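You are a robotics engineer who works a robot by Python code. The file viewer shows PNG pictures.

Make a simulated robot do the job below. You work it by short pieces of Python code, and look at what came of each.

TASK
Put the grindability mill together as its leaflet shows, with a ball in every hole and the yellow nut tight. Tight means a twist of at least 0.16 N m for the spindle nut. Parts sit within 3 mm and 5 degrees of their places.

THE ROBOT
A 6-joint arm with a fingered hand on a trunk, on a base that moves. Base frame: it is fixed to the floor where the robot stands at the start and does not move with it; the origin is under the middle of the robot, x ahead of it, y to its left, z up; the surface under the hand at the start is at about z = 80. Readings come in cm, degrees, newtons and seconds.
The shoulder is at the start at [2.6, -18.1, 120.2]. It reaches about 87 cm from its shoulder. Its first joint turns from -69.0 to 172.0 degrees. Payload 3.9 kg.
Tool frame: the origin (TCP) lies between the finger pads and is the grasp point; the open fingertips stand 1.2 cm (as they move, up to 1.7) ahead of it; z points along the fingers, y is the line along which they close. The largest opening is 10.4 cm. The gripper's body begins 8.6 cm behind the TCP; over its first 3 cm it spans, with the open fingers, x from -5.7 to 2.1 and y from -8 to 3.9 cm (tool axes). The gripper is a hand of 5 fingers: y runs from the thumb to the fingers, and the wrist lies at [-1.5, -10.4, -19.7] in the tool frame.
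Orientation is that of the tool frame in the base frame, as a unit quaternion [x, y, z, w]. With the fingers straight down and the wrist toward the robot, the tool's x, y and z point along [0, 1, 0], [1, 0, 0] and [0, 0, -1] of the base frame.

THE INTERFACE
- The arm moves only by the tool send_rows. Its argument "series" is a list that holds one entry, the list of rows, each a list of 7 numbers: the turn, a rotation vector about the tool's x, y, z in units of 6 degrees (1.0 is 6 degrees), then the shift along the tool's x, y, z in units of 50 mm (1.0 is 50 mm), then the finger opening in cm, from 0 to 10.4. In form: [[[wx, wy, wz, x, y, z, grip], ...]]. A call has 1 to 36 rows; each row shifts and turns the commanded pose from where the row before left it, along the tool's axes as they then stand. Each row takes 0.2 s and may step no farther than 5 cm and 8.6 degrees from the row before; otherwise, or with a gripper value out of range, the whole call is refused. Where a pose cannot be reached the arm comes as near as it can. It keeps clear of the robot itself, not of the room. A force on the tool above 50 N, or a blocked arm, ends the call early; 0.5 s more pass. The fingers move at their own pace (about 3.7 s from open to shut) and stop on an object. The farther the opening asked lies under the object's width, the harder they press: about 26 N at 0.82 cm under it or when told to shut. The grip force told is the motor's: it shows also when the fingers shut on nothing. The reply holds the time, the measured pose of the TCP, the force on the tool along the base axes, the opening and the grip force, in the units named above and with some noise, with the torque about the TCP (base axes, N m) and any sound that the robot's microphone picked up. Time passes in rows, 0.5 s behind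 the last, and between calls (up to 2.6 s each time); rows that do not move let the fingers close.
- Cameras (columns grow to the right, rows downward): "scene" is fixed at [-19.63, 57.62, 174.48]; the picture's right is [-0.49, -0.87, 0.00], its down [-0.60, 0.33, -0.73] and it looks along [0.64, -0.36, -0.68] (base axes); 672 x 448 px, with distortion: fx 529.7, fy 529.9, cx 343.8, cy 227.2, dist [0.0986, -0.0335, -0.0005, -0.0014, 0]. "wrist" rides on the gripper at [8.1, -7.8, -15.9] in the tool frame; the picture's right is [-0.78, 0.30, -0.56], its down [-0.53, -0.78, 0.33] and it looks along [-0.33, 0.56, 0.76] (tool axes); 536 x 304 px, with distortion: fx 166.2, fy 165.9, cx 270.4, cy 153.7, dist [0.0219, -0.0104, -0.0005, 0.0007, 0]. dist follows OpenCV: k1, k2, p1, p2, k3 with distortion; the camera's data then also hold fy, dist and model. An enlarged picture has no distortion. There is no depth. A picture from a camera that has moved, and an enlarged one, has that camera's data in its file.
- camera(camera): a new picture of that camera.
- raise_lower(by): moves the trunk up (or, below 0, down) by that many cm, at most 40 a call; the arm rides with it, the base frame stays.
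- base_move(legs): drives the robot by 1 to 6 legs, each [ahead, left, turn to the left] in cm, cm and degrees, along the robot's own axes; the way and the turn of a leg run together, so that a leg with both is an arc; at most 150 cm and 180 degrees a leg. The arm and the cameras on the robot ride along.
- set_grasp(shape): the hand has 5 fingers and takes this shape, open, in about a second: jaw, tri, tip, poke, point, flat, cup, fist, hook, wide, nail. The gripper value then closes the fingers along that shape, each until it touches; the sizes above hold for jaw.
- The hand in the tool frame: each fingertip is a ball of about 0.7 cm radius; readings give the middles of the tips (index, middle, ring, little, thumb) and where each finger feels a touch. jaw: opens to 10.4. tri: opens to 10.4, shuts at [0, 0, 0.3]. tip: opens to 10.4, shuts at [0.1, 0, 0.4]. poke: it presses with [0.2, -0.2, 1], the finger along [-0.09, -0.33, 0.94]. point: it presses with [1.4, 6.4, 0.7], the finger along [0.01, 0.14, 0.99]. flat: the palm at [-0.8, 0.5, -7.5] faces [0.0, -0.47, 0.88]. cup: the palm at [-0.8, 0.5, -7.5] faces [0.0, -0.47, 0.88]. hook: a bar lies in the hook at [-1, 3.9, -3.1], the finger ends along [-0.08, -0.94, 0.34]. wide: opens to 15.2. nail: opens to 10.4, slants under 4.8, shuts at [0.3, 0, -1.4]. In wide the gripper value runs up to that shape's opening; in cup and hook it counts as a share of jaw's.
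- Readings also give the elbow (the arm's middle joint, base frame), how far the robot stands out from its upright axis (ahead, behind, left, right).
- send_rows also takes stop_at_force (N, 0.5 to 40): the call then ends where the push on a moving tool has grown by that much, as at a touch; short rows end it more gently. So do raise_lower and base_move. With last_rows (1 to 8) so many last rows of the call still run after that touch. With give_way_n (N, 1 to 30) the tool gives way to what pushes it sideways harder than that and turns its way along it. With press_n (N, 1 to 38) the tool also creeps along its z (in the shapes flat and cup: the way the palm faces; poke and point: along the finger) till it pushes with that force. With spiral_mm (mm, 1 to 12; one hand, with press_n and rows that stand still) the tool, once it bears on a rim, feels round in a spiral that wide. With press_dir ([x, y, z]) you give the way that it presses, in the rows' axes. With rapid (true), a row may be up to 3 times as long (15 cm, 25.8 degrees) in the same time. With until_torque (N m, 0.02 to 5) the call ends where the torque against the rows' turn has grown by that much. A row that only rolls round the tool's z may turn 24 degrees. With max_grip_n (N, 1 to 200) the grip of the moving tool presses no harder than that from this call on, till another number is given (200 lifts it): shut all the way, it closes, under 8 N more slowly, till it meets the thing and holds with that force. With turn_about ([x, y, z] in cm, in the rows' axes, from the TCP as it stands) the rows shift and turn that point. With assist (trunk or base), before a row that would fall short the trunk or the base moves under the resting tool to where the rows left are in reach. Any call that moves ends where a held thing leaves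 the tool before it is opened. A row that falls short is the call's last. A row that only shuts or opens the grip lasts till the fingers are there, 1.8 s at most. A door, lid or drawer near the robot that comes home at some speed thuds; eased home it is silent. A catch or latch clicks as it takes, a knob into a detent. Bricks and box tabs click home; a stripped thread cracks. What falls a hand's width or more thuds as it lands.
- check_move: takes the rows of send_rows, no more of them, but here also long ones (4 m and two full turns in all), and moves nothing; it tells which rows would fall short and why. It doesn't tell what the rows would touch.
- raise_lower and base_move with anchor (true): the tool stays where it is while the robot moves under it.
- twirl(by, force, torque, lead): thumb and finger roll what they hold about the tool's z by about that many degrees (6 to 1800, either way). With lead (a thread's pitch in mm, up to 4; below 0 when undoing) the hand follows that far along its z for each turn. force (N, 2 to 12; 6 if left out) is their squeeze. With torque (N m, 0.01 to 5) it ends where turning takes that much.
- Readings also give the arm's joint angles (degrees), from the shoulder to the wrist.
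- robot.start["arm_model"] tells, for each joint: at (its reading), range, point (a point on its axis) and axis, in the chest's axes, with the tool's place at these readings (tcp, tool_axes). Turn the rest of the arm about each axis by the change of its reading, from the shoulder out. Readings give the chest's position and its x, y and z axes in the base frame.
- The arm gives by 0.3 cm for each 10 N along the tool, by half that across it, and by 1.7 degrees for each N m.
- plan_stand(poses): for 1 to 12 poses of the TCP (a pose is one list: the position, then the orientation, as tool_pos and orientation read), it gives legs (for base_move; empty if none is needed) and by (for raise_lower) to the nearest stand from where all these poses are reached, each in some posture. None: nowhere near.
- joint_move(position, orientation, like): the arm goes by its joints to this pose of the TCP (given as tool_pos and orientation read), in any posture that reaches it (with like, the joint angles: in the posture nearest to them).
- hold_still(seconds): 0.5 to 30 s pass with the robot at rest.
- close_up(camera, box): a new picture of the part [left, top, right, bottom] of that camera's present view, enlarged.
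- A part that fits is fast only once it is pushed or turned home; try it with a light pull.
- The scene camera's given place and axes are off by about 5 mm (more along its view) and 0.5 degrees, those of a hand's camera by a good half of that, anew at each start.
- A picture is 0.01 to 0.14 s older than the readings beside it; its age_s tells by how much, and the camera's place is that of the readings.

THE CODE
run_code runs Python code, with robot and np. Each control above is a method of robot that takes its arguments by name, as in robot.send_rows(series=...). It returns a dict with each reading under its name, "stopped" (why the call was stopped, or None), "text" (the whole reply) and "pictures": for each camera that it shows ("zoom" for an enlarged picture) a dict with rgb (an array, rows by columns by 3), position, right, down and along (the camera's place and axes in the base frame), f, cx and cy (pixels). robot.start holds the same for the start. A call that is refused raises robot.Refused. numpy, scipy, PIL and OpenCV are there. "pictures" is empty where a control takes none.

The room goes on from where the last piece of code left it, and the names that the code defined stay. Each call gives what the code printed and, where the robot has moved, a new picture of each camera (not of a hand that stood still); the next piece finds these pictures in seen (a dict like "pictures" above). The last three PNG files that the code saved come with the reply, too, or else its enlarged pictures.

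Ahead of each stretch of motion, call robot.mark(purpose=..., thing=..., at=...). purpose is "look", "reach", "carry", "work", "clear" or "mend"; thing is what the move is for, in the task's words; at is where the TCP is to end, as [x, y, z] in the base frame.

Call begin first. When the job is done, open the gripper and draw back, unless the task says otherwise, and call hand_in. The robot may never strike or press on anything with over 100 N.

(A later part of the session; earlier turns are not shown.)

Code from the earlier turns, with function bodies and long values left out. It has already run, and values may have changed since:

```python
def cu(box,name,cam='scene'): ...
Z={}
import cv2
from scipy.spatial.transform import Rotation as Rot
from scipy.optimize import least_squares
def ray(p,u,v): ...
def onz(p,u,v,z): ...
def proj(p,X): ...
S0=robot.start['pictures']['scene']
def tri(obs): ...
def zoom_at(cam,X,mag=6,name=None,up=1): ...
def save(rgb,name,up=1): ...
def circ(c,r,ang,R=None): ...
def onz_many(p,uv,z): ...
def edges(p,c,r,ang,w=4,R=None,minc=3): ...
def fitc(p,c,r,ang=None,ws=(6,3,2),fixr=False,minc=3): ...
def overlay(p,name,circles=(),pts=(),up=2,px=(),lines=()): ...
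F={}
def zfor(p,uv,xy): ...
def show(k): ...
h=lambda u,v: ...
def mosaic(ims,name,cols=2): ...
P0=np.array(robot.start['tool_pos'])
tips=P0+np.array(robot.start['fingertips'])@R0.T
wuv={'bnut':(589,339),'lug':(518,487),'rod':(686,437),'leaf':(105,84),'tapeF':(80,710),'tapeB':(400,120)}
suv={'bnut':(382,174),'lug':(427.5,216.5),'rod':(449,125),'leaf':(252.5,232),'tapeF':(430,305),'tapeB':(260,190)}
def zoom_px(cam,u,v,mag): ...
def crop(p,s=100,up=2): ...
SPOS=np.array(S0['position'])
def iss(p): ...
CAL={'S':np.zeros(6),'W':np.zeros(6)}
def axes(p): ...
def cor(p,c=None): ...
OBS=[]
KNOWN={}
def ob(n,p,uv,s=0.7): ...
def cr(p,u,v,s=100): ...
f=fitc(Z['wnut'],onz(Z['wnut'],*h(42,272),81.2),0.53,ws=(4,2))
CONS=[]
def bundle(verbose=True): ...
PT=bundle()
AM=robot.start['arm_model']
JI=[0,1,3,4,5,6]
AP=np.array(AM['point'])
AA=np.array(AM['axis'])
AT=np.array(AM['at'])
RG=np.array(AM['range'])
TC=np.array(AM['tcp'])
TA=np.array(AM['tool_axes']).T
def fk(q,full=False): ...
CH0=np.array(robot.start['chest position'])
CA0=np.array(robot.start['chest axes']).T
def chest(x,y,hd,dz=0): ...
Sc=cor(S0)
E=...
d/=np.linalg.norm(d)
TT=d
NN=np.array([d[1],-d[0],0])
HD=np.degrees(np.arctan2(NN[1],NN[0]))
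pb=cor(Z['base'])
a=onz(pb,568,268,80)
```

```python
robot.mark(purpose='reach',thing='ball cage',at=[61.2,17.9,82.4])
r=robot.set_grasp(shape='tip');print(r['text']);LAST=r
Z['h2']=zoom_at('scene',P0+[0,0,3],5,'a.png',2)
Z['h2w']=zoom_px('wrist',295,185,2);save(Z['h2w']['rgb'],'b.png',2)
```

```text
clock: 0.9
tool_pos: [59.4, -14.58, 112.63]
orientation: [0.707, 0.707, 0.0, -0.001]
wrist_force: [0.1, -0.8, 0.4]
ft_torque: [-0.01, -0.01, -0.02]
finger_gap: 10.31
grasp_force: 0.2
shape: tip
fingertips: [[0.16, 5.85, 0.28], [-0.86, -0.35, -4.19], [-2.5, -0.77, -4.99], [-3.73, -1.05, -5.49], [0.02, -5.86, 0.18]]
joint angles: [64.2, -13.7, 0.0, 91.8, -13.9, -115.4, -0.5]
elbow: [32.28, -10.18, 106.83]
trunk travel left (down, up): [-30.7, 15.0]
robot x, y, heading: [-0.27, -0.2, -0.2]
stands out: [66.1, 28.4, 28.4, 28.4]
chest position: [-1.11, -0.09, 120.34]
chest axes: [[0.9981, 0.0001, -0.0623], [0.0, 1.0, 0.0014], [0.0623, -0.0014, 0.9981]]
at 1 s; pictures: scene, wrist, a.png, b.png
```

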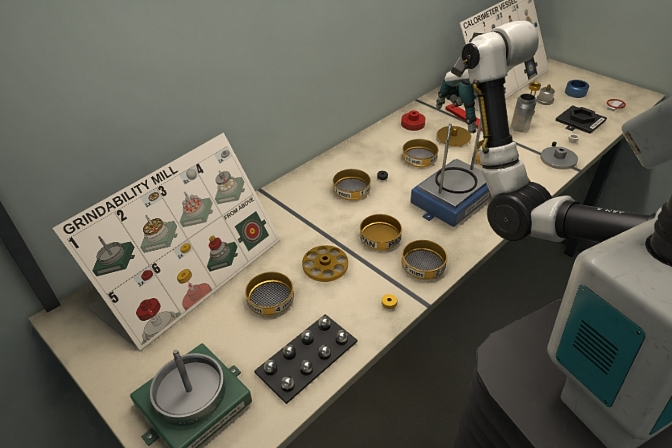

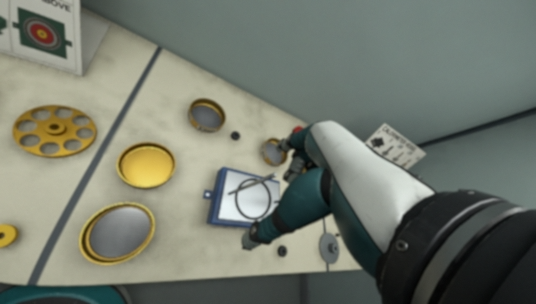

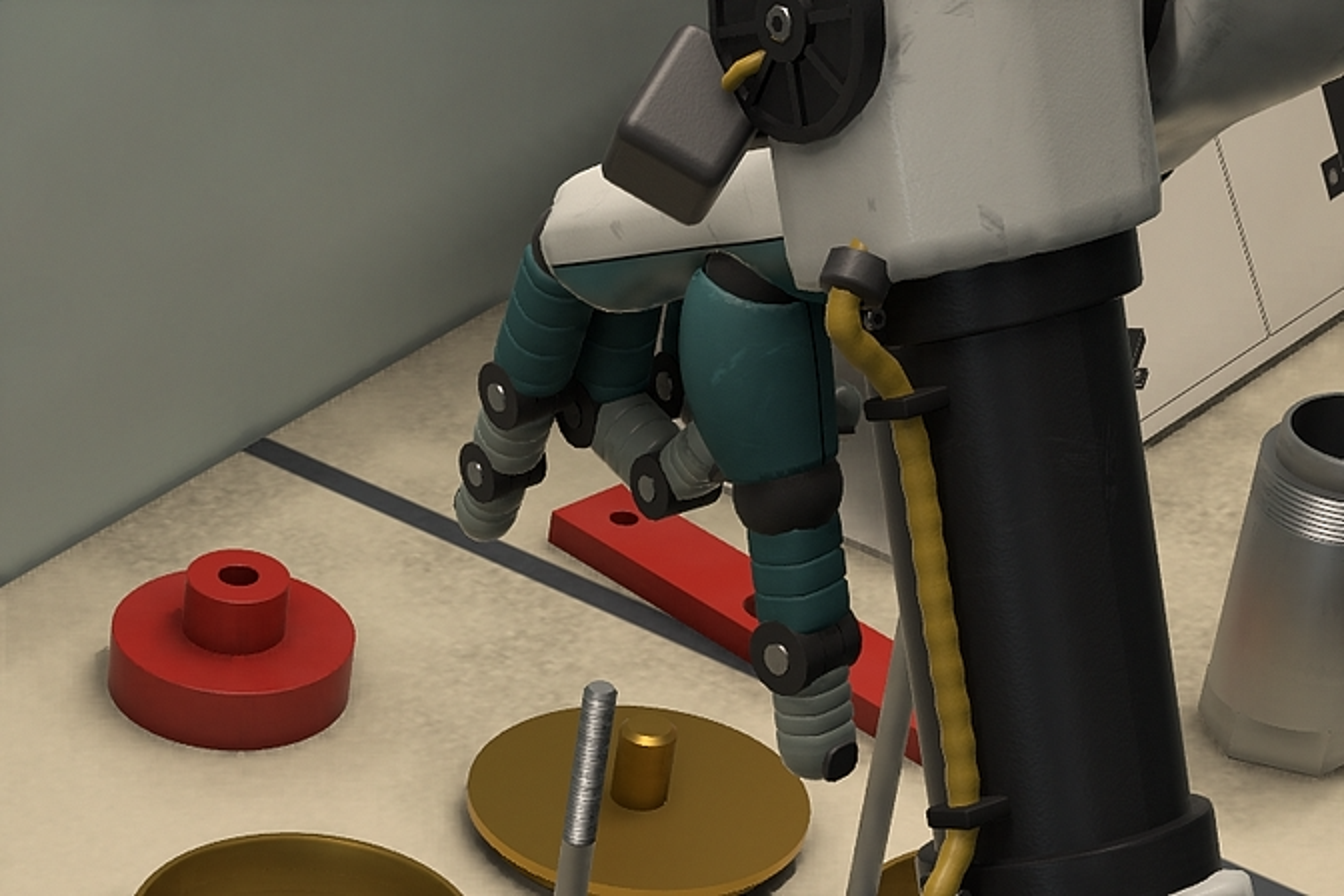

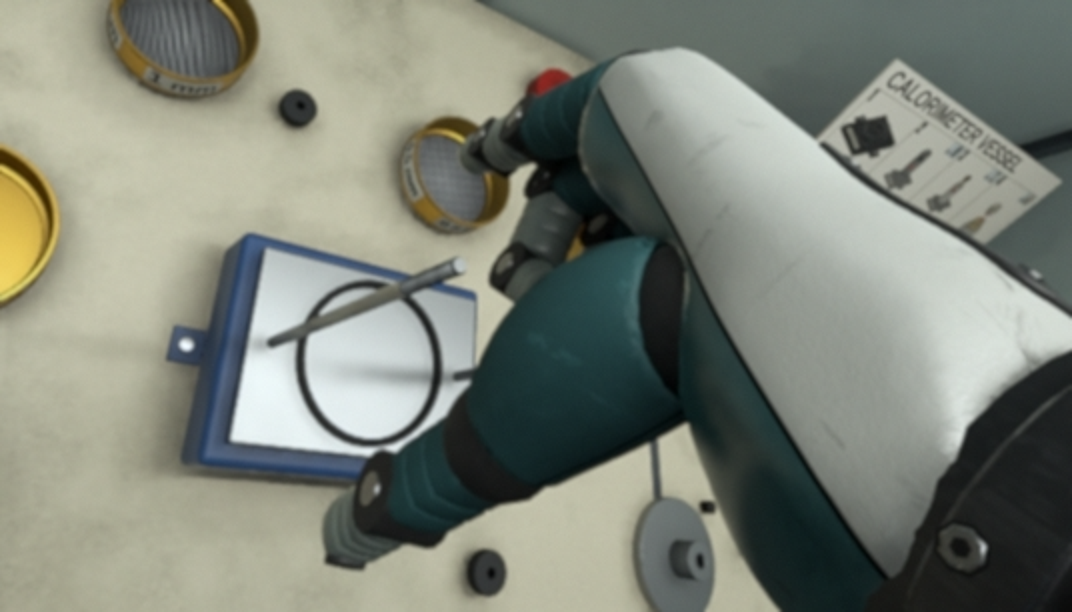

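```python
RD=np.array([[0,1,0],[1,0,0],[0,0,-1.]]).T
def ori(psi,th=0,be=0):
    return Rot.from_euler('z',psi,degrees=True).as_matrix()@RD@Rot.from_euler('x',be,degrees=True).as_matrix()@Rot.from_euler('y',th,degrees=True).as_matrix()
def nt(n,t,z=0): return n*NN+t*TT+np.array([0,0,z])
AAn=[AA[j]/np.linalg.norm(AA[j]) for j in JI]
KK=[np.array([[0,-a[2],a[1]],[a[2],0,-a[0]],[-a[1],a[0],0]]) for a in AAn];K2=[k@k for k in KK]
def fkj(q):
    R=np.eye(3);t=np.zeros(3);pts=np.zeros((6,3));ax=np.zeros((6,3))
    for i,j in enumerate(JI):
        pts[i]=R@AP[j]+t;ax[i]=R@AAn[i];a=np.radians(q[i]-AT[j])
        Q=np.eye(3)+np.sin(a)*KK[i]+(1-np.cos(a))*K2[i]
        t=t+R@(AP[j]-Q@AP[j]);R=R@Q
    p=R@TC+t
    return p,R@TA,np.r_[np.cross(ax,p-pts).T,ax.T*20],pts
LO=RG[JI,0];HI=RG[JI,1]
def ik(P,R,ch,q0,it=40):
    c,A=ch;Pl=A.T@(P-c);Rl=A.T@R;q=np.clip(np.array(q0,float),LO,HI)
    for _ in range(it):
        p,Rq,J,pts=fkj(q);e=np.r_[Pl-p,20*Rot.from_matrix(Rl@Rq.T).as_rotvec()]
        n=np.linalg.norm(e)
        if n<0.01: break
        dq=np.degrees(J.T@np.linalg.solve(J@J.T+0.5*np.eye(6),e));m=np.abs(dq).max()
        if m>20: dq*=20/m
        q=np.clip(q+dq,LO,HI)
    return q,n,c+pts@A.T
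def marg(q): return np.minimum(q-LO,HI-q)
SP=np.array([41.64,56.73]);ZF=84.2;ZT=96.3
CG=PT['cage'].copy()
Q0=np.array([40,0,70,0,-70,0.])
for n0,t0,hd,dz in [(6,35,HD,0),(6,35,HD,10),(6,35,HD+20,10),(6,45,HD,10),(6,30,HD+30,10),(6,35,HD+20,15)]:
    b=nt(n0,t0);ch=chest(b[0],b[1],hd,dz);print('stand',n0,t0,round(hd),dz)
    for th in [0,27]:
        s=''
        for sg in [1,-1]:
            q=Q0
            for psi in np.arange(0,200,10)*sg+HD+20:
                R=ori(psi,th);P=np.r_[SP,ZF+2.8]-3.9*ori(psi)[:,0]
                q2,e,_=ik(P,R,ch,q)
                if e>0.05 or marg(q2).min()<3: break
                q=q2
            s+=' %d %s'%(psi-10*sg-HD,np.round(q))
        print('  th',th,s)
    print('  cage',ik(CG,ori(HD,27),ch,Q0)[:2],'nut',ik(PT['nut'],ori(HD,0),ch,Q0)[:2],'top',ik(np.r_[SP,103],ori(HD+20,0),ch,Q0)[:2])
```

```text
stand 6 35 16 0
  th 0  10 [ 40.   0.  70.   0. -70.   0.] 30 [ 40.   0.  70.   0. -70.   0.]
  th 27  10 [ 40.   0.  70.   0. -70.   0.] 30 [ 40.   0.  70.   0. -70.   0.]
  cage (array([ 29.31,  31.28,  78.36,  56.03, -69.86,   1.84]), np.float64(8.291096089470437e-05)) nut (array([-22.61,  58.86, 125.75,  28.6 , -54.07,  38.13]), np.float64(0.0029466230854700804)) top (array([  43.83,  -23.  ,  109.52,  -66.68, -103.24,  -33.09]), np.float64(39.02450657429036))
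stand 6 35 16 10
  th 0  10 [ 40.   0.  70.   0. -70.   0.] 30 [ 40.   0.  70.   0. -70.   0.]
  th 27  10 [ 40.   0.  70.   0. -70.   0.] 30 [ 40.   0.  70.   0. -70.   0.]
  cage (array([ 31.46,  26.08,  59.33,  57.31, -59.61, -13.41]), np.float64(0.0008380685919265772)) nut (array([-15.13,  34.48, 111.1 ,  23.62, -52.99,  14.79]), np.float64(0.003796454972271525)) top (array([ 29.91, -23.  , 109.27, -62.4 , -90.16, -35.26]), np.float64(39.887550706013286))
stand 6 35 36 10
  th 0  140 [  49.   -7.   51.   31. -111. -107.] 20 [ 12. -17. 102. -16. -73.  -4.]
  th 27  90 [  51.    2.   45.   46. -101.  -57.] -10 [  1. -16. 110. -12. -63.  33.]
  cage (array([ -4.32,  55.78,  76.34,  85.88, -35.67,   0.49]), np.float64(0.00030526438093911415)) nut (array([-59.88,  71.03, 102.94, -34.93, -23.31, 121.68]), np.float64(3.0856660660299955)) top (array([ 26.32, -23.  , 113.31, -30.99, -95.83, -12.13]), np.float64(7.429761356787573))
stand 6 45 16 10
  th 0  10 [ 40.   0.  70.   0. -70.   0.] 30 [ 40.   0.  70.   0. -70.   0.]
  th 27  70 [ 51.  -5.  44.  41. -96. -54.] -10 [  7. -20. 105.  -1. -68.  13.]
  cage (array([ 43.53,  32.45,  36.15,  67.1 , -62.  , -31.5 ]), np.float64(1.9234536289657629)) nut (array([-17.73,  51.84, 100.26,  41.29, -38.91,  12.89]), np.float64(0.0007014812568731596)) top (array([ 28.29, -23.  , 110.49, -27.85, -97.9 , -27.95]), np.float64(14.79582840823657))
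stand 6 30 46 10
  th 0  140 [  46.   -1.   58.   36. -110.  -99.] 0 [  9. -20. 100. -37. -72.  27.]
  th 27  100 [  53.    6.   41.   48. -101.  -61.] -19 [ -2. -20. 109. -30. -59.  54.]
  cage (array([-32.71,  69.79,  88.26,  85.09,  -8.92,  24.11]), np.float64(0.006022592169241375)) nut (array([-66.  ,  84.01, 112.18, -57.64, -41.81, 161.69]), np.float64(18.242315683438083)) top (array([ 26.3 , -23.  , 113.6 , -31.25, -96.51,  -2.86]), np.float64(2.387215634408698))
stand 6 35 36 15
  th 0  140 [  53.   -7.   34.   29.  -99. -113.] 10 [  8. -19.  94. -25. -62.  10.]
  th 27  80 [ 46.   4.  45.  47. -91. -54.] -19 [ -2. -19. 101. -24. -50.  47.]
  cage (array([  3.58,  48.12,  64.05,  86.62, -38.46, -12.1 ]), np.float64(0.0003390209373310724)) nut (array([-48.14,  53.56,  99.76, -12.49, -21.63,  81.53]), np.float64(0.00013383171032996938)) top (array([ 20.23, -23.  , 110.71, -28.14, -87.91, -10.23]), np.float64(6.121644578641226))
at 1 s; pictures: none, as the robot has not moved
```

```python
def bright(p,g=0.5):
    q=dict(p);q['rgb']=(255*(p['rgb']/255.)**g).astype(np.uint8);return q
p=robot.close_up(camera='wrist',box=[0,220,160,304])['pictures']['zoom']
overlay(bright(cor(p)),'a.png',[([-.27,-.2,z],28.4) for z in (10,30)])
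p=robot.close_up(camera='scene',box=[420,290,660,448])['pictures']['zoom'];Z['col']=p
overlay(bright(cor(p)),'b.png',[([-.27,-.2,z],28.4) for z in (10,30)])
```

```text
at 1 s; pictures: a.png, b.png
```

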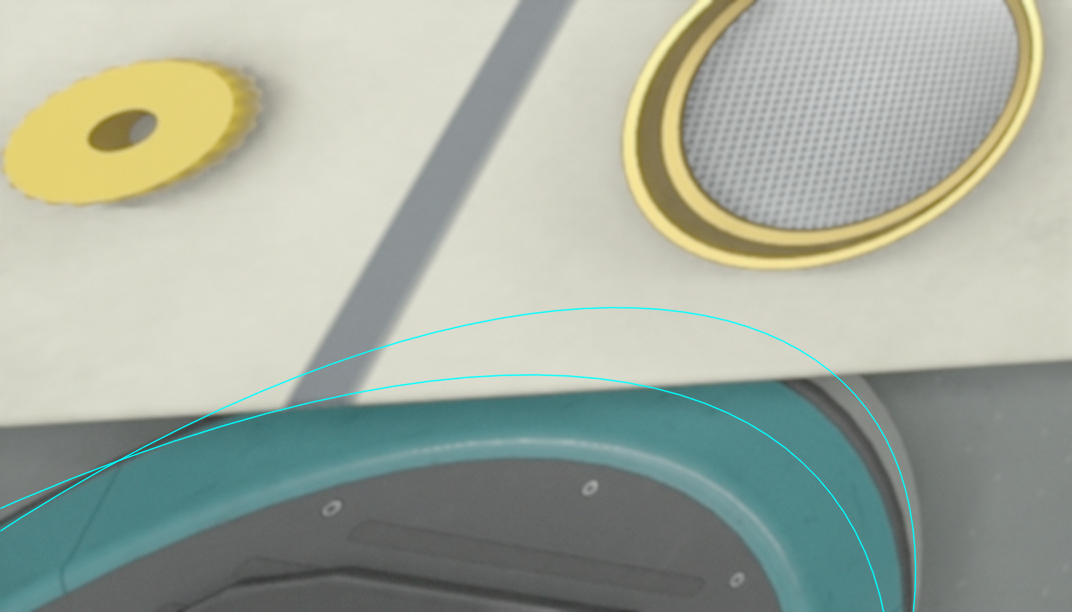

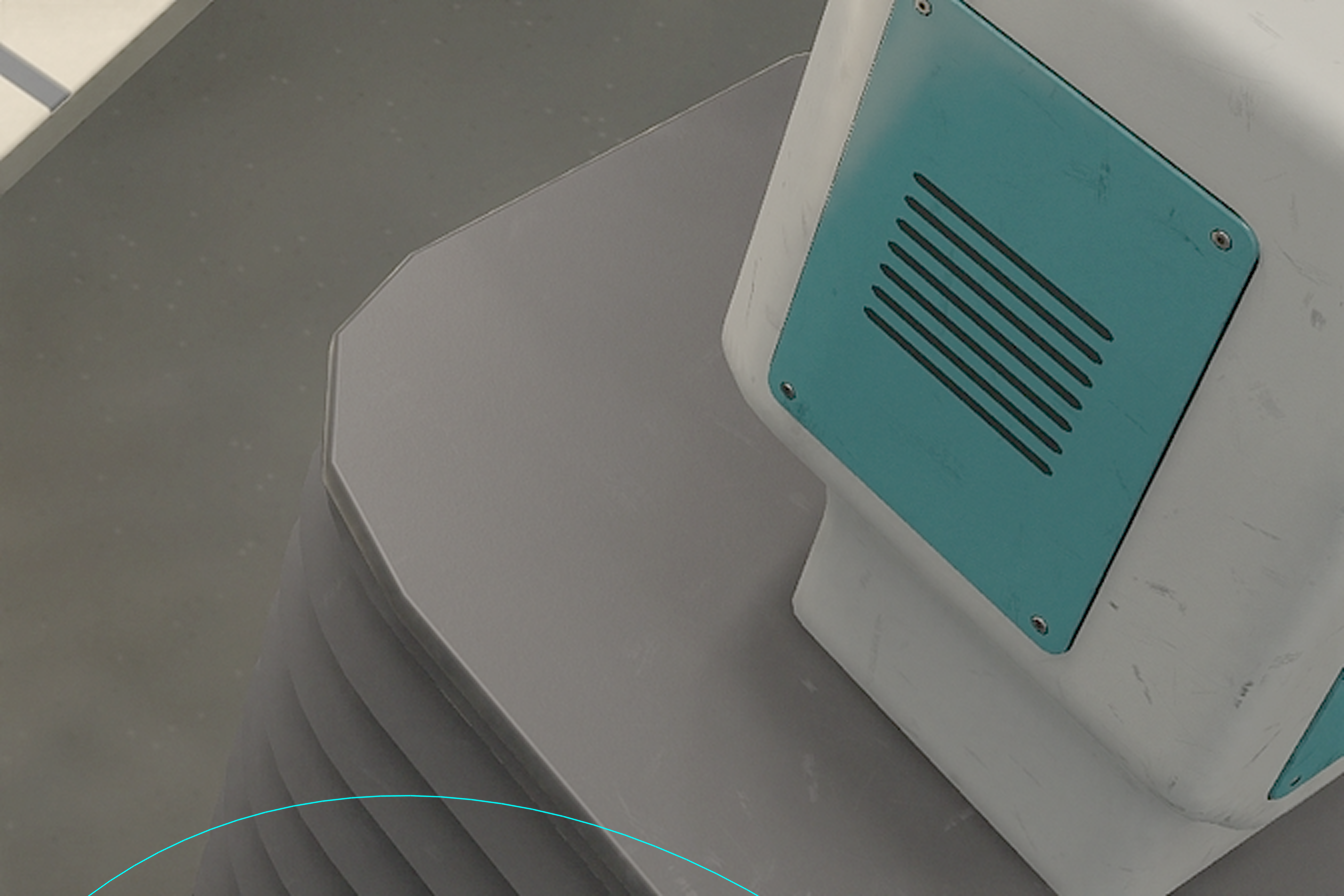

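```python
pc=cor(Z['col'])
for z in (90,94,98,102): print(z,onz(pc,*h(412,253),z),onz(pc,*h(798,55),z),onz(pc,*h(331,335),z),onz(pc,*h(325,480),z))
def hand_caps(gap):
    g=gap/2+0.7
    C=[((0.15,g,0.35),(0.3,g+1.2,-1.3),0.8),((0.3,g+1.2,-1.3),(0.5,4.3,-3.7),0.9),((0.5,4.3,-3.7),(1.0,2.9,-7.6),1.1),
       ((0,-g,0.3),(0,-g-0.8,-1.7),0.8),((0,-g-0.8,-1.7),(0,-3.2,-4.9),1.0),((0.2,-3.2,-5.5),(0.6,-2.8,-9),1.8),
       ((-0.86,-0.35,-4.19),(-0.9,1.0,-2.7),0.8),((-0.9,1.0,-2.7),(-0.9,3.2,-4.2),0.9),((-0.9,3.2,-4.2),(-0.9,3,-8),1.),
       ((-2.5,-0.77,-5),(-2.55,0.6,-3.4),0.8),((-2.55,0.6,-3.4),(-2.7,2.8,-4.6),0.9),
       ((-3.73,-1.05,-5.5),(-3.9,0.3,-4.1),0.8),((-3.9,0.3,-4.1),(-4.3,2.2,-5.2),0.9),((-4.3,2.2,-5.2),(-4.7,2,-8.5),1.1)]
    for x in (0.8,-1,-2.7,-4.3): C.append(((x,2.4,-8.2),(x,-4.5,-12.2),1.55))
    C.append(((-1.5,-6.5,-14.5),(-1.5,-10.4,-19.7),4));C.append(((8.1,-7.8,-16.5),(8.5,-9,-18),2.3))
    P=[];Rr=[]
    for a,b,r in C:
        for s in np.linspace(0,1,6): P.append(np.array(a)*(1-s)+np.array(b)*s);Rr.append(r)
    return np.array(P),np.array(Rr)
HP,HR=hand_caps(3.2)
def clr_spindle(P,R,HP=HP,HR=HR):
    W=P+HP@R.T;d=np.linalg.norm(W[:,:2]-SP,axis=1);dz=np.maximum(W[:,2]-ZT,0)
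    return (np.hypot(np.maximum(d-0.6,0),dz)-HR).min()
def clr_rim(P,R,HP=HP,HR=HR):
    W=P+HP@R.T;d=np.linalg.norm(W[:,:2]-SP,axis=1)
    return (np.hypot(np.maximum(np.abs(d-6.15)-0.3,0),np.maximum(W[:,2]-ZF-2,0))-HR).min()
PIN=np.array([0.08,0,0.33])
print('phi  '+' '.join('%5d'%t for t in (-50,-40,0,10,20,27,35,45)))
for phi in np.arange(-180,180,15):
    row=[]
    for th in (-50,-40,0,10,20,27,35,45):
        R=ori(0,th);B=np.r_[SP,ZF+2.5]-3.9*RD@np.array([np.cos(np.radians(phi)),np.sin(np.radians(phi)),0]);P=B-R@PIN
        row.append(clr_spindle(P,R))
    print('%4d '%phi+' '.join('%5.1f'%x for x in row),' rim %.1f'%clr_rim(B-ori(0,20)@PIN,ori(0,20)))
for th in (0,15,20,25,30): R=ori(0,th);print(th,clr_spindle(np.r_[SP,ZF+2.05]-R@PIN,R))
```

```text
90 [20.93  2.65 90.  ] [ 20.88 -15.19  90.  ] [19.68  7.17 90.  ] [15.49 10.87 90.  ]
94 [19.01  5.25 94.  ] [ 18.96 -11.75  94.  ] [17.82  9.56 94.  ] [13.83 13.08 94.  ]
98 [17.09  7.85 98.  ] [17.04 -8.3  98.  ] [15.96 11.94 98.  ] [12.16 15.3  98.  ]
102 [ 15.16  10.45 102.  ] [ 15.12  -4.86 102.  ] [ 14.09  14.33 102.  ] [ 10.5   17.51 102.  ]
phi    -50   -40     0    10    20    27    35    45
-180   3.1   2.2  -1.0  -1.5  -1.5  -1.6  -0.8  -0.8  rim 0.6
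-165   2.6   2.3  -0.9  -1.2  -1.2  -1.5  -0.6  -0.7  rim 0.1
-150   2.0   2.0  -0.4  -0.6  -1.3  -1.5  -1.2  -1.0  rim -0.2
-135   1.4   1.4  -0.2  -0.7  -1.8  -1.8  -1.7  -1.0  rim -0.3
-120   0.8   0.8  -0.3  -1.4  -1.8  -1.8  -1.1  -1.0  rim -0.3
-105   0.4   0.4  -1.1  -1.8  -1.4  -0.9  -0.9  -0.8  rim -0.3
 -90   0.0  -0.1  -1.7  -1.3  -0.5  -0.3  -0.1   0.0  rim -0.3
 -75  -0.8  -0.9  -1.4  -0.4   0.3   0.4   0.4   0.4  rim -0.3
 -60  -1.0  -1.0  -0.9   0.4   0.9   0.9   0.9   0.9  rim -0.3
 -45  -1.0  -1.2  -0.2   1.3   1.5   1.5   1.5   1.5  rim -0.3
 -30  -0.7  -1.1   0.6   2.1   2.1   2.1   2.1   2.1  rim -0.1
 -15  -0.8  -1.3   1.0   2.7   2.7   2.7   2.7   2.7  rim 0.2
   0  -1.0  -1.5   1.1   2.8   3.1   3.1   3.1   3.1  rim 0.5
  15  -1.6  -1.6   0.9   2.5   2.5   2.5   2.5   2.5  rim 0.1
  30  -1.6  -1.6   0.5   1.9   1.9   1.9   1.9   1.9  rim -0.2
  45  -1.1  -1.5  -0.1   1.3   1.3   1.3   1.3   1.3  rim -0.3
  60  -0.9  -1.2  -0.6   0.5   0.7   0.8   0.8   0.8  rim -0.3
  75  -0.9  -0.9  -1.1  -0.4  -0.1   0.1   0.2   0.3  rim -0.3
  90  -0.2  -0.2  -1.1  -1.1  -0.9  -0.8  -0.6  -0.4  rim -0.3
 105   0.4   0.3  -1.0  -1.1  -1.1  -1.0  -0.9  -0.9  rim -0.3
 120   0.9   0.8  -0.9  -1.0  -1.1  -1.1  -1.0  -0.9  rim -0.3
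 135   1.4   1.3  -1.6  -1.6  -1.5  -1.6  -0.9  -0.7  rim -0.3
 150   2.0   1.9  -1.4  -1.2  -1.4  -1.6  -1.1  -0.9  rim -0.1
 165   2.6   2.1  -1.5  -1.6  -1.6  -1.6  -1.2  -0.7  rim 0.2
0 -1.3299576547114396
15 -0.1902799547238272
20 0.5634766648188345
25 0.8881634359238072
30 0.9010839696902162
at 1 s; pictures: none, as the robot has not moved
```

```python
import time,itertools
def holepose(al,phi,th,z=ZF+2.6,be=0,rad=3.9):
    # al: direction from spindle to hole (base frame); phi: spindle's bearing in the untilted tool xy plane
    psi=al+180-90+phi
    psi=(psi-60+180)%360-180+60
    R=ori(psi,th,be);B=np.r_[SP+rad*np.array([np.cos(np.radians(al)),np.sin(np.radians(al))]),z]
    return B-R@PIN,R,psi
def score(q): 
    m=marg(q);return min(m[0],m[1]*1.5,m[2]-15,m[3],m[4]*1.5,m[5],abs(q[4])-10)
def seedq(psi,hd): 
    d=psi-hd;return np.array([20+0.2*d,0,85-0.3*d,0.3*d,-75,-0.8*d])
def sc(P,R,ch,psi,hd):
    q,e,_=ik(P,R,ch,seedq(psi,hd),25);return (score(q) if e<0.05 else -e-5),q
t0_=time.time();res=[]
for n0,t0,dh,dz in itertools.product([7,12],[24,32],[30,40,50],[0,12]):
    b=nt(n0,t0);hd=HD+dh;ch=chest(b[0],b[1],hd,dz);S=[]
    for al in range(0,360,30):
        best=-99
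        for phi,th in [(-30,15),(0,15),(30,15),(150,-40),(180,-40),(-150,-40)]:
            P,R,psi=holepose(al,phi,th)
            if abs(psi-hd-20)>110: continue
            best=max(best,sc(P,R,ch,psi,hd)[0])
        S.append(best)
    top=max(sc(np.r_[SP,102],ori(p_,0),ch,p_,hd)[0] for p_ in (hd-20,hd,hd+20))
    cg=max(sc(CG,ori(p_,27),ch,p_,hd)[0] for p_ in (-40,-20,0,20))
    bl=min(max(sc(B,ori(p_,0),ch,p_,hd)[0] for p_ in (HD-45,HD+45)) for B in (nt(44.5,14,82),nt(44.5,29,82)))
    nu=max(sc(PT['nut'],ori(p_,0),ch,p_,hd)[0] for p_ in (-40,-20,0,20))
    print(n0,t0,dh,dz,'holes min %.0f'%min(S),np.round(S).astype(int),'top %.0f cage %.0f balls %.0f nut %.0f'%(top,cg,bl,nu))
print(time.time()-t0_)
```

```text
7 24 30 0 holes min -25 [ 24  22   8  -6 -16 -25 -13   8   7   9  17  21] top -7 cage 10 balls -5 nut -8
7 24 30 12 holes min -18 [ 35  31  29  -7 -16 -18  -6  23  23  25  27  37] top -6 cage 33 balls 10 nut 11
7 24 40 0 holes min -15 [ 27  27   8   1  -7 -15   1   0  15  18  22  22] top 1 cage -15 balls -13 nut -9
7 24 40 12 holes min -9 [41 44 30 18 -1 -9 14 16 31 34 33 37] top 13 cage 29 balls 6 nut 8
7 24 50 0 holes min -6 [23 21 18  6  2 -6 -6 -6  9 12 17 14] top -2 cage -19 balls -13 nut -12
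7 24 50 12 holes min 7 [35 35 35 17 14  7 11 10 24 27 32 29] top 6 cage -6 balls 8 nut 4
7 32 30 0 holes min -21 [ 20  19  -5  -8 -13 -21  -4   0   0   3   7  21] top -6 cage -12 balls -9 nut -13
7 32 30 12 holes min -11 [ 41  41  21   8  -8 -11  12  16  16  19  22  38] top 8 cage 36 balls 4 nut 11
7 32 40 0 holes min -10 [ 19  20   9   6   2 -10 -10  -6  11  14  19  15] top -8 cage -16 balls -6 nut -16
7 32 40 12 holes min 4 [33 35 25 10  7  4  7 10 26 29 34 29] top 4 cage 8 balls 7 nut -12
7 32 50 0 holes min -8 [27 28 27 12  7  3 -7 -8 -5 -6 -4 -6] top -6 cage -26 balls -8 nut -22
7 32 50 12 holes min 8 [41 41 39 17 16 13 11  8 21 25 29 23] top -5 cage -18 balls 4 nut -18
12 24 30 0 holes min -31 [ 14  15   0 -10 -22 -31 -24   1  -1   1   9  13] top -17 cage -6 balls -15 nut -7
12 24 30 12 holes min -23 [ 29  25  24  15 -17 -23 -13  16  15  16  18  31] top -15 cage 27 balls -6 nut 7
12 24 40 0 holes min -22 [ 16  19   4 -10 -12 -22 -13  -7   5   7  11  12] top -8 cage -14 balls -9 nut -8
12 24 40 12 holes min -15 [ 30  33  25   6  -7 -15  -5   9  21  23  27  26] top 5 cage 23 balls 2 nut 6
12 24 50 0 holes min -13 [ 21  21  18  -5  -6 -13 -10 -13  -1   2   6   4] top -9 cage -18 balls -10 nut -13
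12 24 50 12 holes min -8 [36 35 34 10  7 -8  6  4 15 17 21 19] top 1 cage -7 balls 0 nut 3
12 32 30 0 holes min -28 [ 16  14  -7 -11 -19 -28 -10  -6  -9  -5  -1  12] top -12 cage -15 balls -14 nut -12
12 32 30 12 holes min -18 [ 30  32  15  -5 -14 -18   5   8   8  10  13  26] top 1 cage 29 balls -0 nut 8
12 32 40 0 holes min -20 [ 14  11   8  -7 -10 -20  -5  -7   0   4   8   4] top -8 cage -17 balls -13 nut -18
12 32 40 12 holes min -11 [ 26  25  24   2  -6 -11   2   3  16  19  23  19] top -2 cage -7 balls -2 nut -10
12 32 50 0 holes min -11 [ 15  16  15   0   0 -11 -10  -9  -7  -7  -6  -9] top -8 cage -29 balls -10 nut -28
12 32 50 12 holes min 2 [28 30 29 14 11  3  2  5 12 15 19 13] top -6 cage -17 balls 3 nut -35
4.030895709991455
at 1 s; pictures: none, as the robot has not moved
```

```python
out=[]
for n0,t0,dh,dz in itertools.product([-2,1,4],[26,30,34],[30,35,40,45],[9,14]):
    b=nt(n0,t0);hd=HD+dh;ch=chest(b[0],b[1],hd,dz);S=[]
    for al in range(0,360,30):
        best=-99
        for phi,th in [(-30,15),(0,15),(30,15),(150,-40),(180,-40),(-150,-40)]:
            P,R,psi=holepose(al,phi,th)
            if abs(psi-hd-20)>110: continue
            best=max(best,sc(P,R,ch,psi,hd)[0])
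        S.append(best)
    top=max(sc(np.r_[SP,102],ori(p_,0),ch,p_,hd)[0] for p_ in (hd-20,hd,hd+20))
    cg=max(sc(CG,ori(p_,27),ch,p_,hd)[0] for p_ in (-40,-20,0,20))
    bl=min(max(sc(B,ori(p_,0),ch,p_,hd)[0] for p_ in (HD-45,HD,HD+45)) for B in (nt(44.5,14,82),nt(44.5,29,82)))
    nu=max(sc(PT['nut'],ori(p_,0),ch,p_,hd)[0] for p_ in (-40,-20,0,20,40))
    out.append((min(min(S),top,cg,bl,nu),'%d %d %d %d holes min %.0f %s top %.0f cage %.0f balls %.0f nut %.0f'%(n0,t0,dh,dz,min(S),np.round(S).astype(int),top,cg,bl,nu)))
for o in sorted(out,reverse=True)[:20]: print(o[1])
```

```text
1 26 45 14 holes min 14 [54 56 27 16 14 19 21 24 39 36 34 49] top 18 cage 25 balls 17 nut 15
1 30 40 14 holes min 11 [54 55 27 13 11 17 19 25 36 33 32 50] top 17 cage 33 balls 17 nut 15
1 34 35 14 holes min 10 [51 52 25 10 11 16 19 26 28 30 32 51] top 17 cage 30 balls 18 nut 17
4 30 40 14 holes min 10 [46 48 31 12 10 10 15 19 37 37 35 41] top 12 cage 26 balls 14 nut 12
4 26 45 14 holes min 9 [45 48 35 12  9 12 17 19 36 39 38 41] top 13 cage 19 balls 15 nut 13
1 26 40 14 holes min 8 [53 50  8 11  8 11 24 28 33 33 35 54] top 23 cage 38 balls 20 nut 17
-2 30 45 14 holes min 10 [52 50 10 24 23 31 27 28 33 32 34 54] top 17 cage 26 balls 18 nut 8
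4 34 35 14 holes min 7 [47 49 27 14  7 10 14 20 32 31 28 43] top 12 cage 31 balls 15 nut 12
1 26 40 9 holes min 5 [47 48 30  8  5  7 16 20 31 30 28 45] top 21 cage 29 balls 10 nut 5
1 34 40 14 holes min 17 [51 53 31 17 17 25 21 23 34 31 29 47] top 11 cage 27 balls 16 nut 5
1 30 45 14 holes min 17 [50 52 35 19 17 25 24 22 37 35 32 45] top 11 cage 20 balls 15 nut 5
1 30 35 14 holes min 5 [52 49  8  7  5  9 22 28 29 32 35 51] top 19 cage 36 balls 20 nut 20
4 26 40 14 holes min 3 [50 53 34  6  3  4 20 22 35 35 33 45] top 16 cage 33 balls 16 nut 14
4 30 45 14 holes min 16 [41 43 33 19 16 18 18 18 34 37 36 37] top 7 cage 12 balls 13 nut 3
4 30 35 14 holes min 3 [50 51 32  3  5  3 18 22 29 28 29 46] top 14 cage 37 balls 17 nut 17
4 34 30 14 holes min 2 [46 47 28  5  2  2 17 23 24 27 29 46] top 13 cage 32 balls 16 nut 20
4 34 40 14 holes min 13 [42 44 29 16 13 18 18 17 35 35 33 39] top 7 cage 24 balls 13 nut 2
-2 34 40 14 holes min -4 [50 48 -4 21 20 29 25 29 31 34 35 55] top 16 cage 26 balls 19 nut 10
1 34 30 14 holes min -5 [49 48 -5  5  3  9 21 29 30 34 36 47] top 18 cage 32 balls 19 nut 23
1 30 35 9 holes min 5 [43 44 26  5  7  5 15 20 24 24 27 43] top 18 cage 37 balls 10 nut -5
at 1 s; pictures: none, as the robot has not moved
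```

```python
def upd(r):
    global LAST
    if 'tool_pos' in r: LAST=r
    return r
def pose(r=None):
    r=r or LAST;return np.array(r['tool_pos'],float),Rot.from_quat(r['orientation']).as_matrix()
def brief(r=None):
    r=r or LAST
    skip={'text','pictures','chest axes','chest position','stands out','elbow','trunk travel left (down, up)'}
    print('; '.join('%s %s'%(k,np.array(v).tolist() if not isinstance(v,(str,dict,type(None))) else v) for k,v in r.items() if k not in skip))
def chest_now(): return np.array(LAST['chest position']),np.array(LAST['chest axes']).T
def qnow(): return np.array(LAST['joint angles'])[JI]
STAND=nt(1.5,27.5)[:2];print(STAND)
robot.mark(purpose='reach',thing='ball cage',at=[61.2,17.9,82.4])
r=upd(robot.raise_lower(by=14,anchor=True));print(r['text'])
def leg_to(x,y,hd,frm=None):
    x0,y0,h0=frm if frm is not None else LAST['robot x, y, heading']
    a=np.radians(h0);d=np.array([[np.cos(a),np.sin(a)],[-np.sin(a),np.cos(a)]])@[x-x0,y-y0];w=np.radians(hd-h0)
    if abs(w)>1e-4:
        V=np.array([[np.sin(w),-(1-np.cos(w))],[1-np.cos(w),np.sin(w)]])/w;d=np.linalg.solve(V,d)
    return [float(d[0]),float(d[1]),float(hd-h0)]
if r['stopped'] is None and r['tool_pos'][2]>111:
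    L=leg_to(*STAND,17);print(L)
    r=upd(robot.base_move(legs=[L]));print(r['text'])
```

```text
[-6.35 26.8 ]
clock: 3.8
tool_pos: [59.28, -14.64, 112.48]
orientation: [0.707, 0.707, 0.0, -0.001]
wrist_force: [-1.2, -0.5, 0.9]
ft_torque: [0.01, 0.0, 0.02]
finger_gap: 10.39
grasp_force: 0.0
shape: tip
fingertips: [[0.02, 5.78, 0.19], [-0.97, -0.39, -4.75], [-2.51, -0.69, -5.56], [-3.66, -0.74, -6.09], [-0.02, -5.99, 0.28]]
joint angles: [43.4, -13.6, 0.0, 91.8, -13.7, -98.1, -0.4]
elbow: [25.05, -10.23, 112.92]
trunk travel left (down, up): [-44.7, 1.0]
robot x, y, heading: [-0.27, -0.2, -0.2]
stands out: [66.1, 28.4, 28.4, 28.4]
chest position: [-2.74, -0.15, 134.16]
chest axes: [[1.0, 0.0, -0.0022], [0.0, 1.0, 0.0015], [0.0022, -0.0015, 1.0]]
[-2.0741321762763913, 27.70165962000801, 17.2]
clock: 6.1
tool_pos: [54.79, 31.03, 112.43]
orientation: [0.593, 0.805, 0.001, -0.002]
wrist_force: [0.4, 0.0, 0.1]
ft_torque: [0.03, -0.04, -0.03]
finger_gap: 10.39
grasp_force: 0.0
shape: tip
fingertips: [[0.02, 5.78, 0.19], [-0.97, -0.39, -4.75], [-2.51, -0.69, -5.56], [-3.66, -0.74, -6.09], [-0.02, -5.99, 0.28]]
joint angles: [43.5, -13.5, 0.0, 91.8, -13.6, -98.2, -0.4]
elbow: [20.53, 25.48, 112.93]
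trunk travel left (down, up): [-44.5, 1.2]
robot x, y, heading: [-6.23, 28.02, 17.4]
stands out: [66.1, 29.9, 28.7, 28.5]
chest position: [-8.92, 26.61, 134.22]
chest axes: [[0.9551, 0.2963, -0.0024], [-0.2963, 0.9551, 0.0033], [0.0032, -0.0024, 1.0]]
at 6 s; pictures: scene, wrist
```

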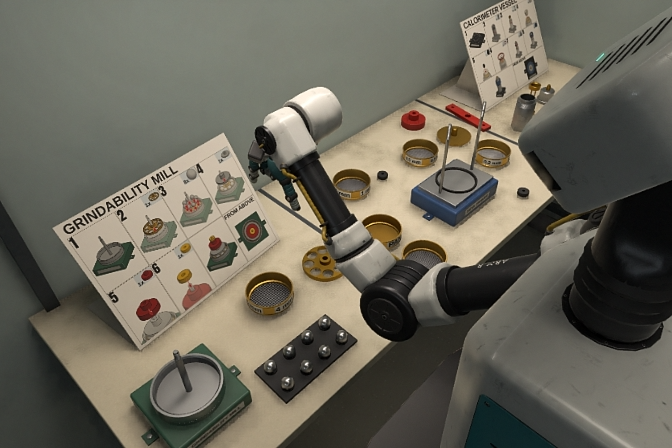

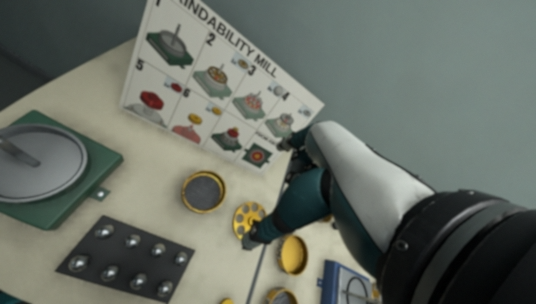

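```python
def zc(cam,X,mag=8):
    full=S0 if cam=='scene' else robot.camera(camera='wrist')['pictures']['wrist']
    u,v=proj(cor(full),X)[0];return cor(zoom_px(cam,u,v,mag))
def tile(p,X,s=100,up=2,circles=(),pts=None):
    u,v=proj(p,X)[0];H,W=p['rgb'].shape[:2]
    u0=int(min(max(round(u)-s,0),W-2*s));v0=int(min(max(round(v)-s,0),H-2*s));p['_t']=(u0,v0,s,up)
    q=dict(p);q['rgb']=p['rgb'][v0:v0+2*s,u0:u0+2*s];q['cx']=p['cx']-u0;q['cy']=p['cy']-v0
    return overlay(q,'/tmp/t.jpg',circles,[X] if pts is None else pts,up)
def tuv(p,u,v):
    u0,v0,s,up=p['_t'];m=2*s*up;return np.array([(u%m+.5)/up-.5+u0,(v%m+.5)/up-.5+v0])
def tipsw(r=None):
    P,R=pose(r);return P+np.array((r or LAST)['fingertips'])@R.T
PT['mlug']=onz(cor(Z['sp']),*h(1236,369),80.8)
V1={k:zc('wrist',PT[k],8) for k in ['mlug','leaf','lug','cage','nut']}
tw=tipsw();V1['tipW']=zc('wrist',tw[0],6);V1['thW']=zc('wrist',tw[4],6);V1['hS']=zc('scene',pose()[0]+[0,0,1],7)
mosaic([tile(V1[k],PT[k]) for k in ['mlug','leaf','lug','cage','nut']],'a.png',3)
overlay(V1['hS'],'b.png',pts=tw)
V1['bowl']=cor(robot.close_up(camera='wrist',box=[0,110,130,215])['pictures']['zoom'])
V1['balls']=cor(robot.close_up(camera='wrist',box=[55,215,195,304])['pictures']['zoom'])
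mosaic([overlay(V1['bowl'],'/tmp/t.jpg',[([*SP,86.2],6.45),([*SP,84.2],.6)]),overlay(V1['balls'],'/tmp/t.jpg')],'c.png',1)
```

```text
at 6 s; pictures: a.png, b.png, c.png
```

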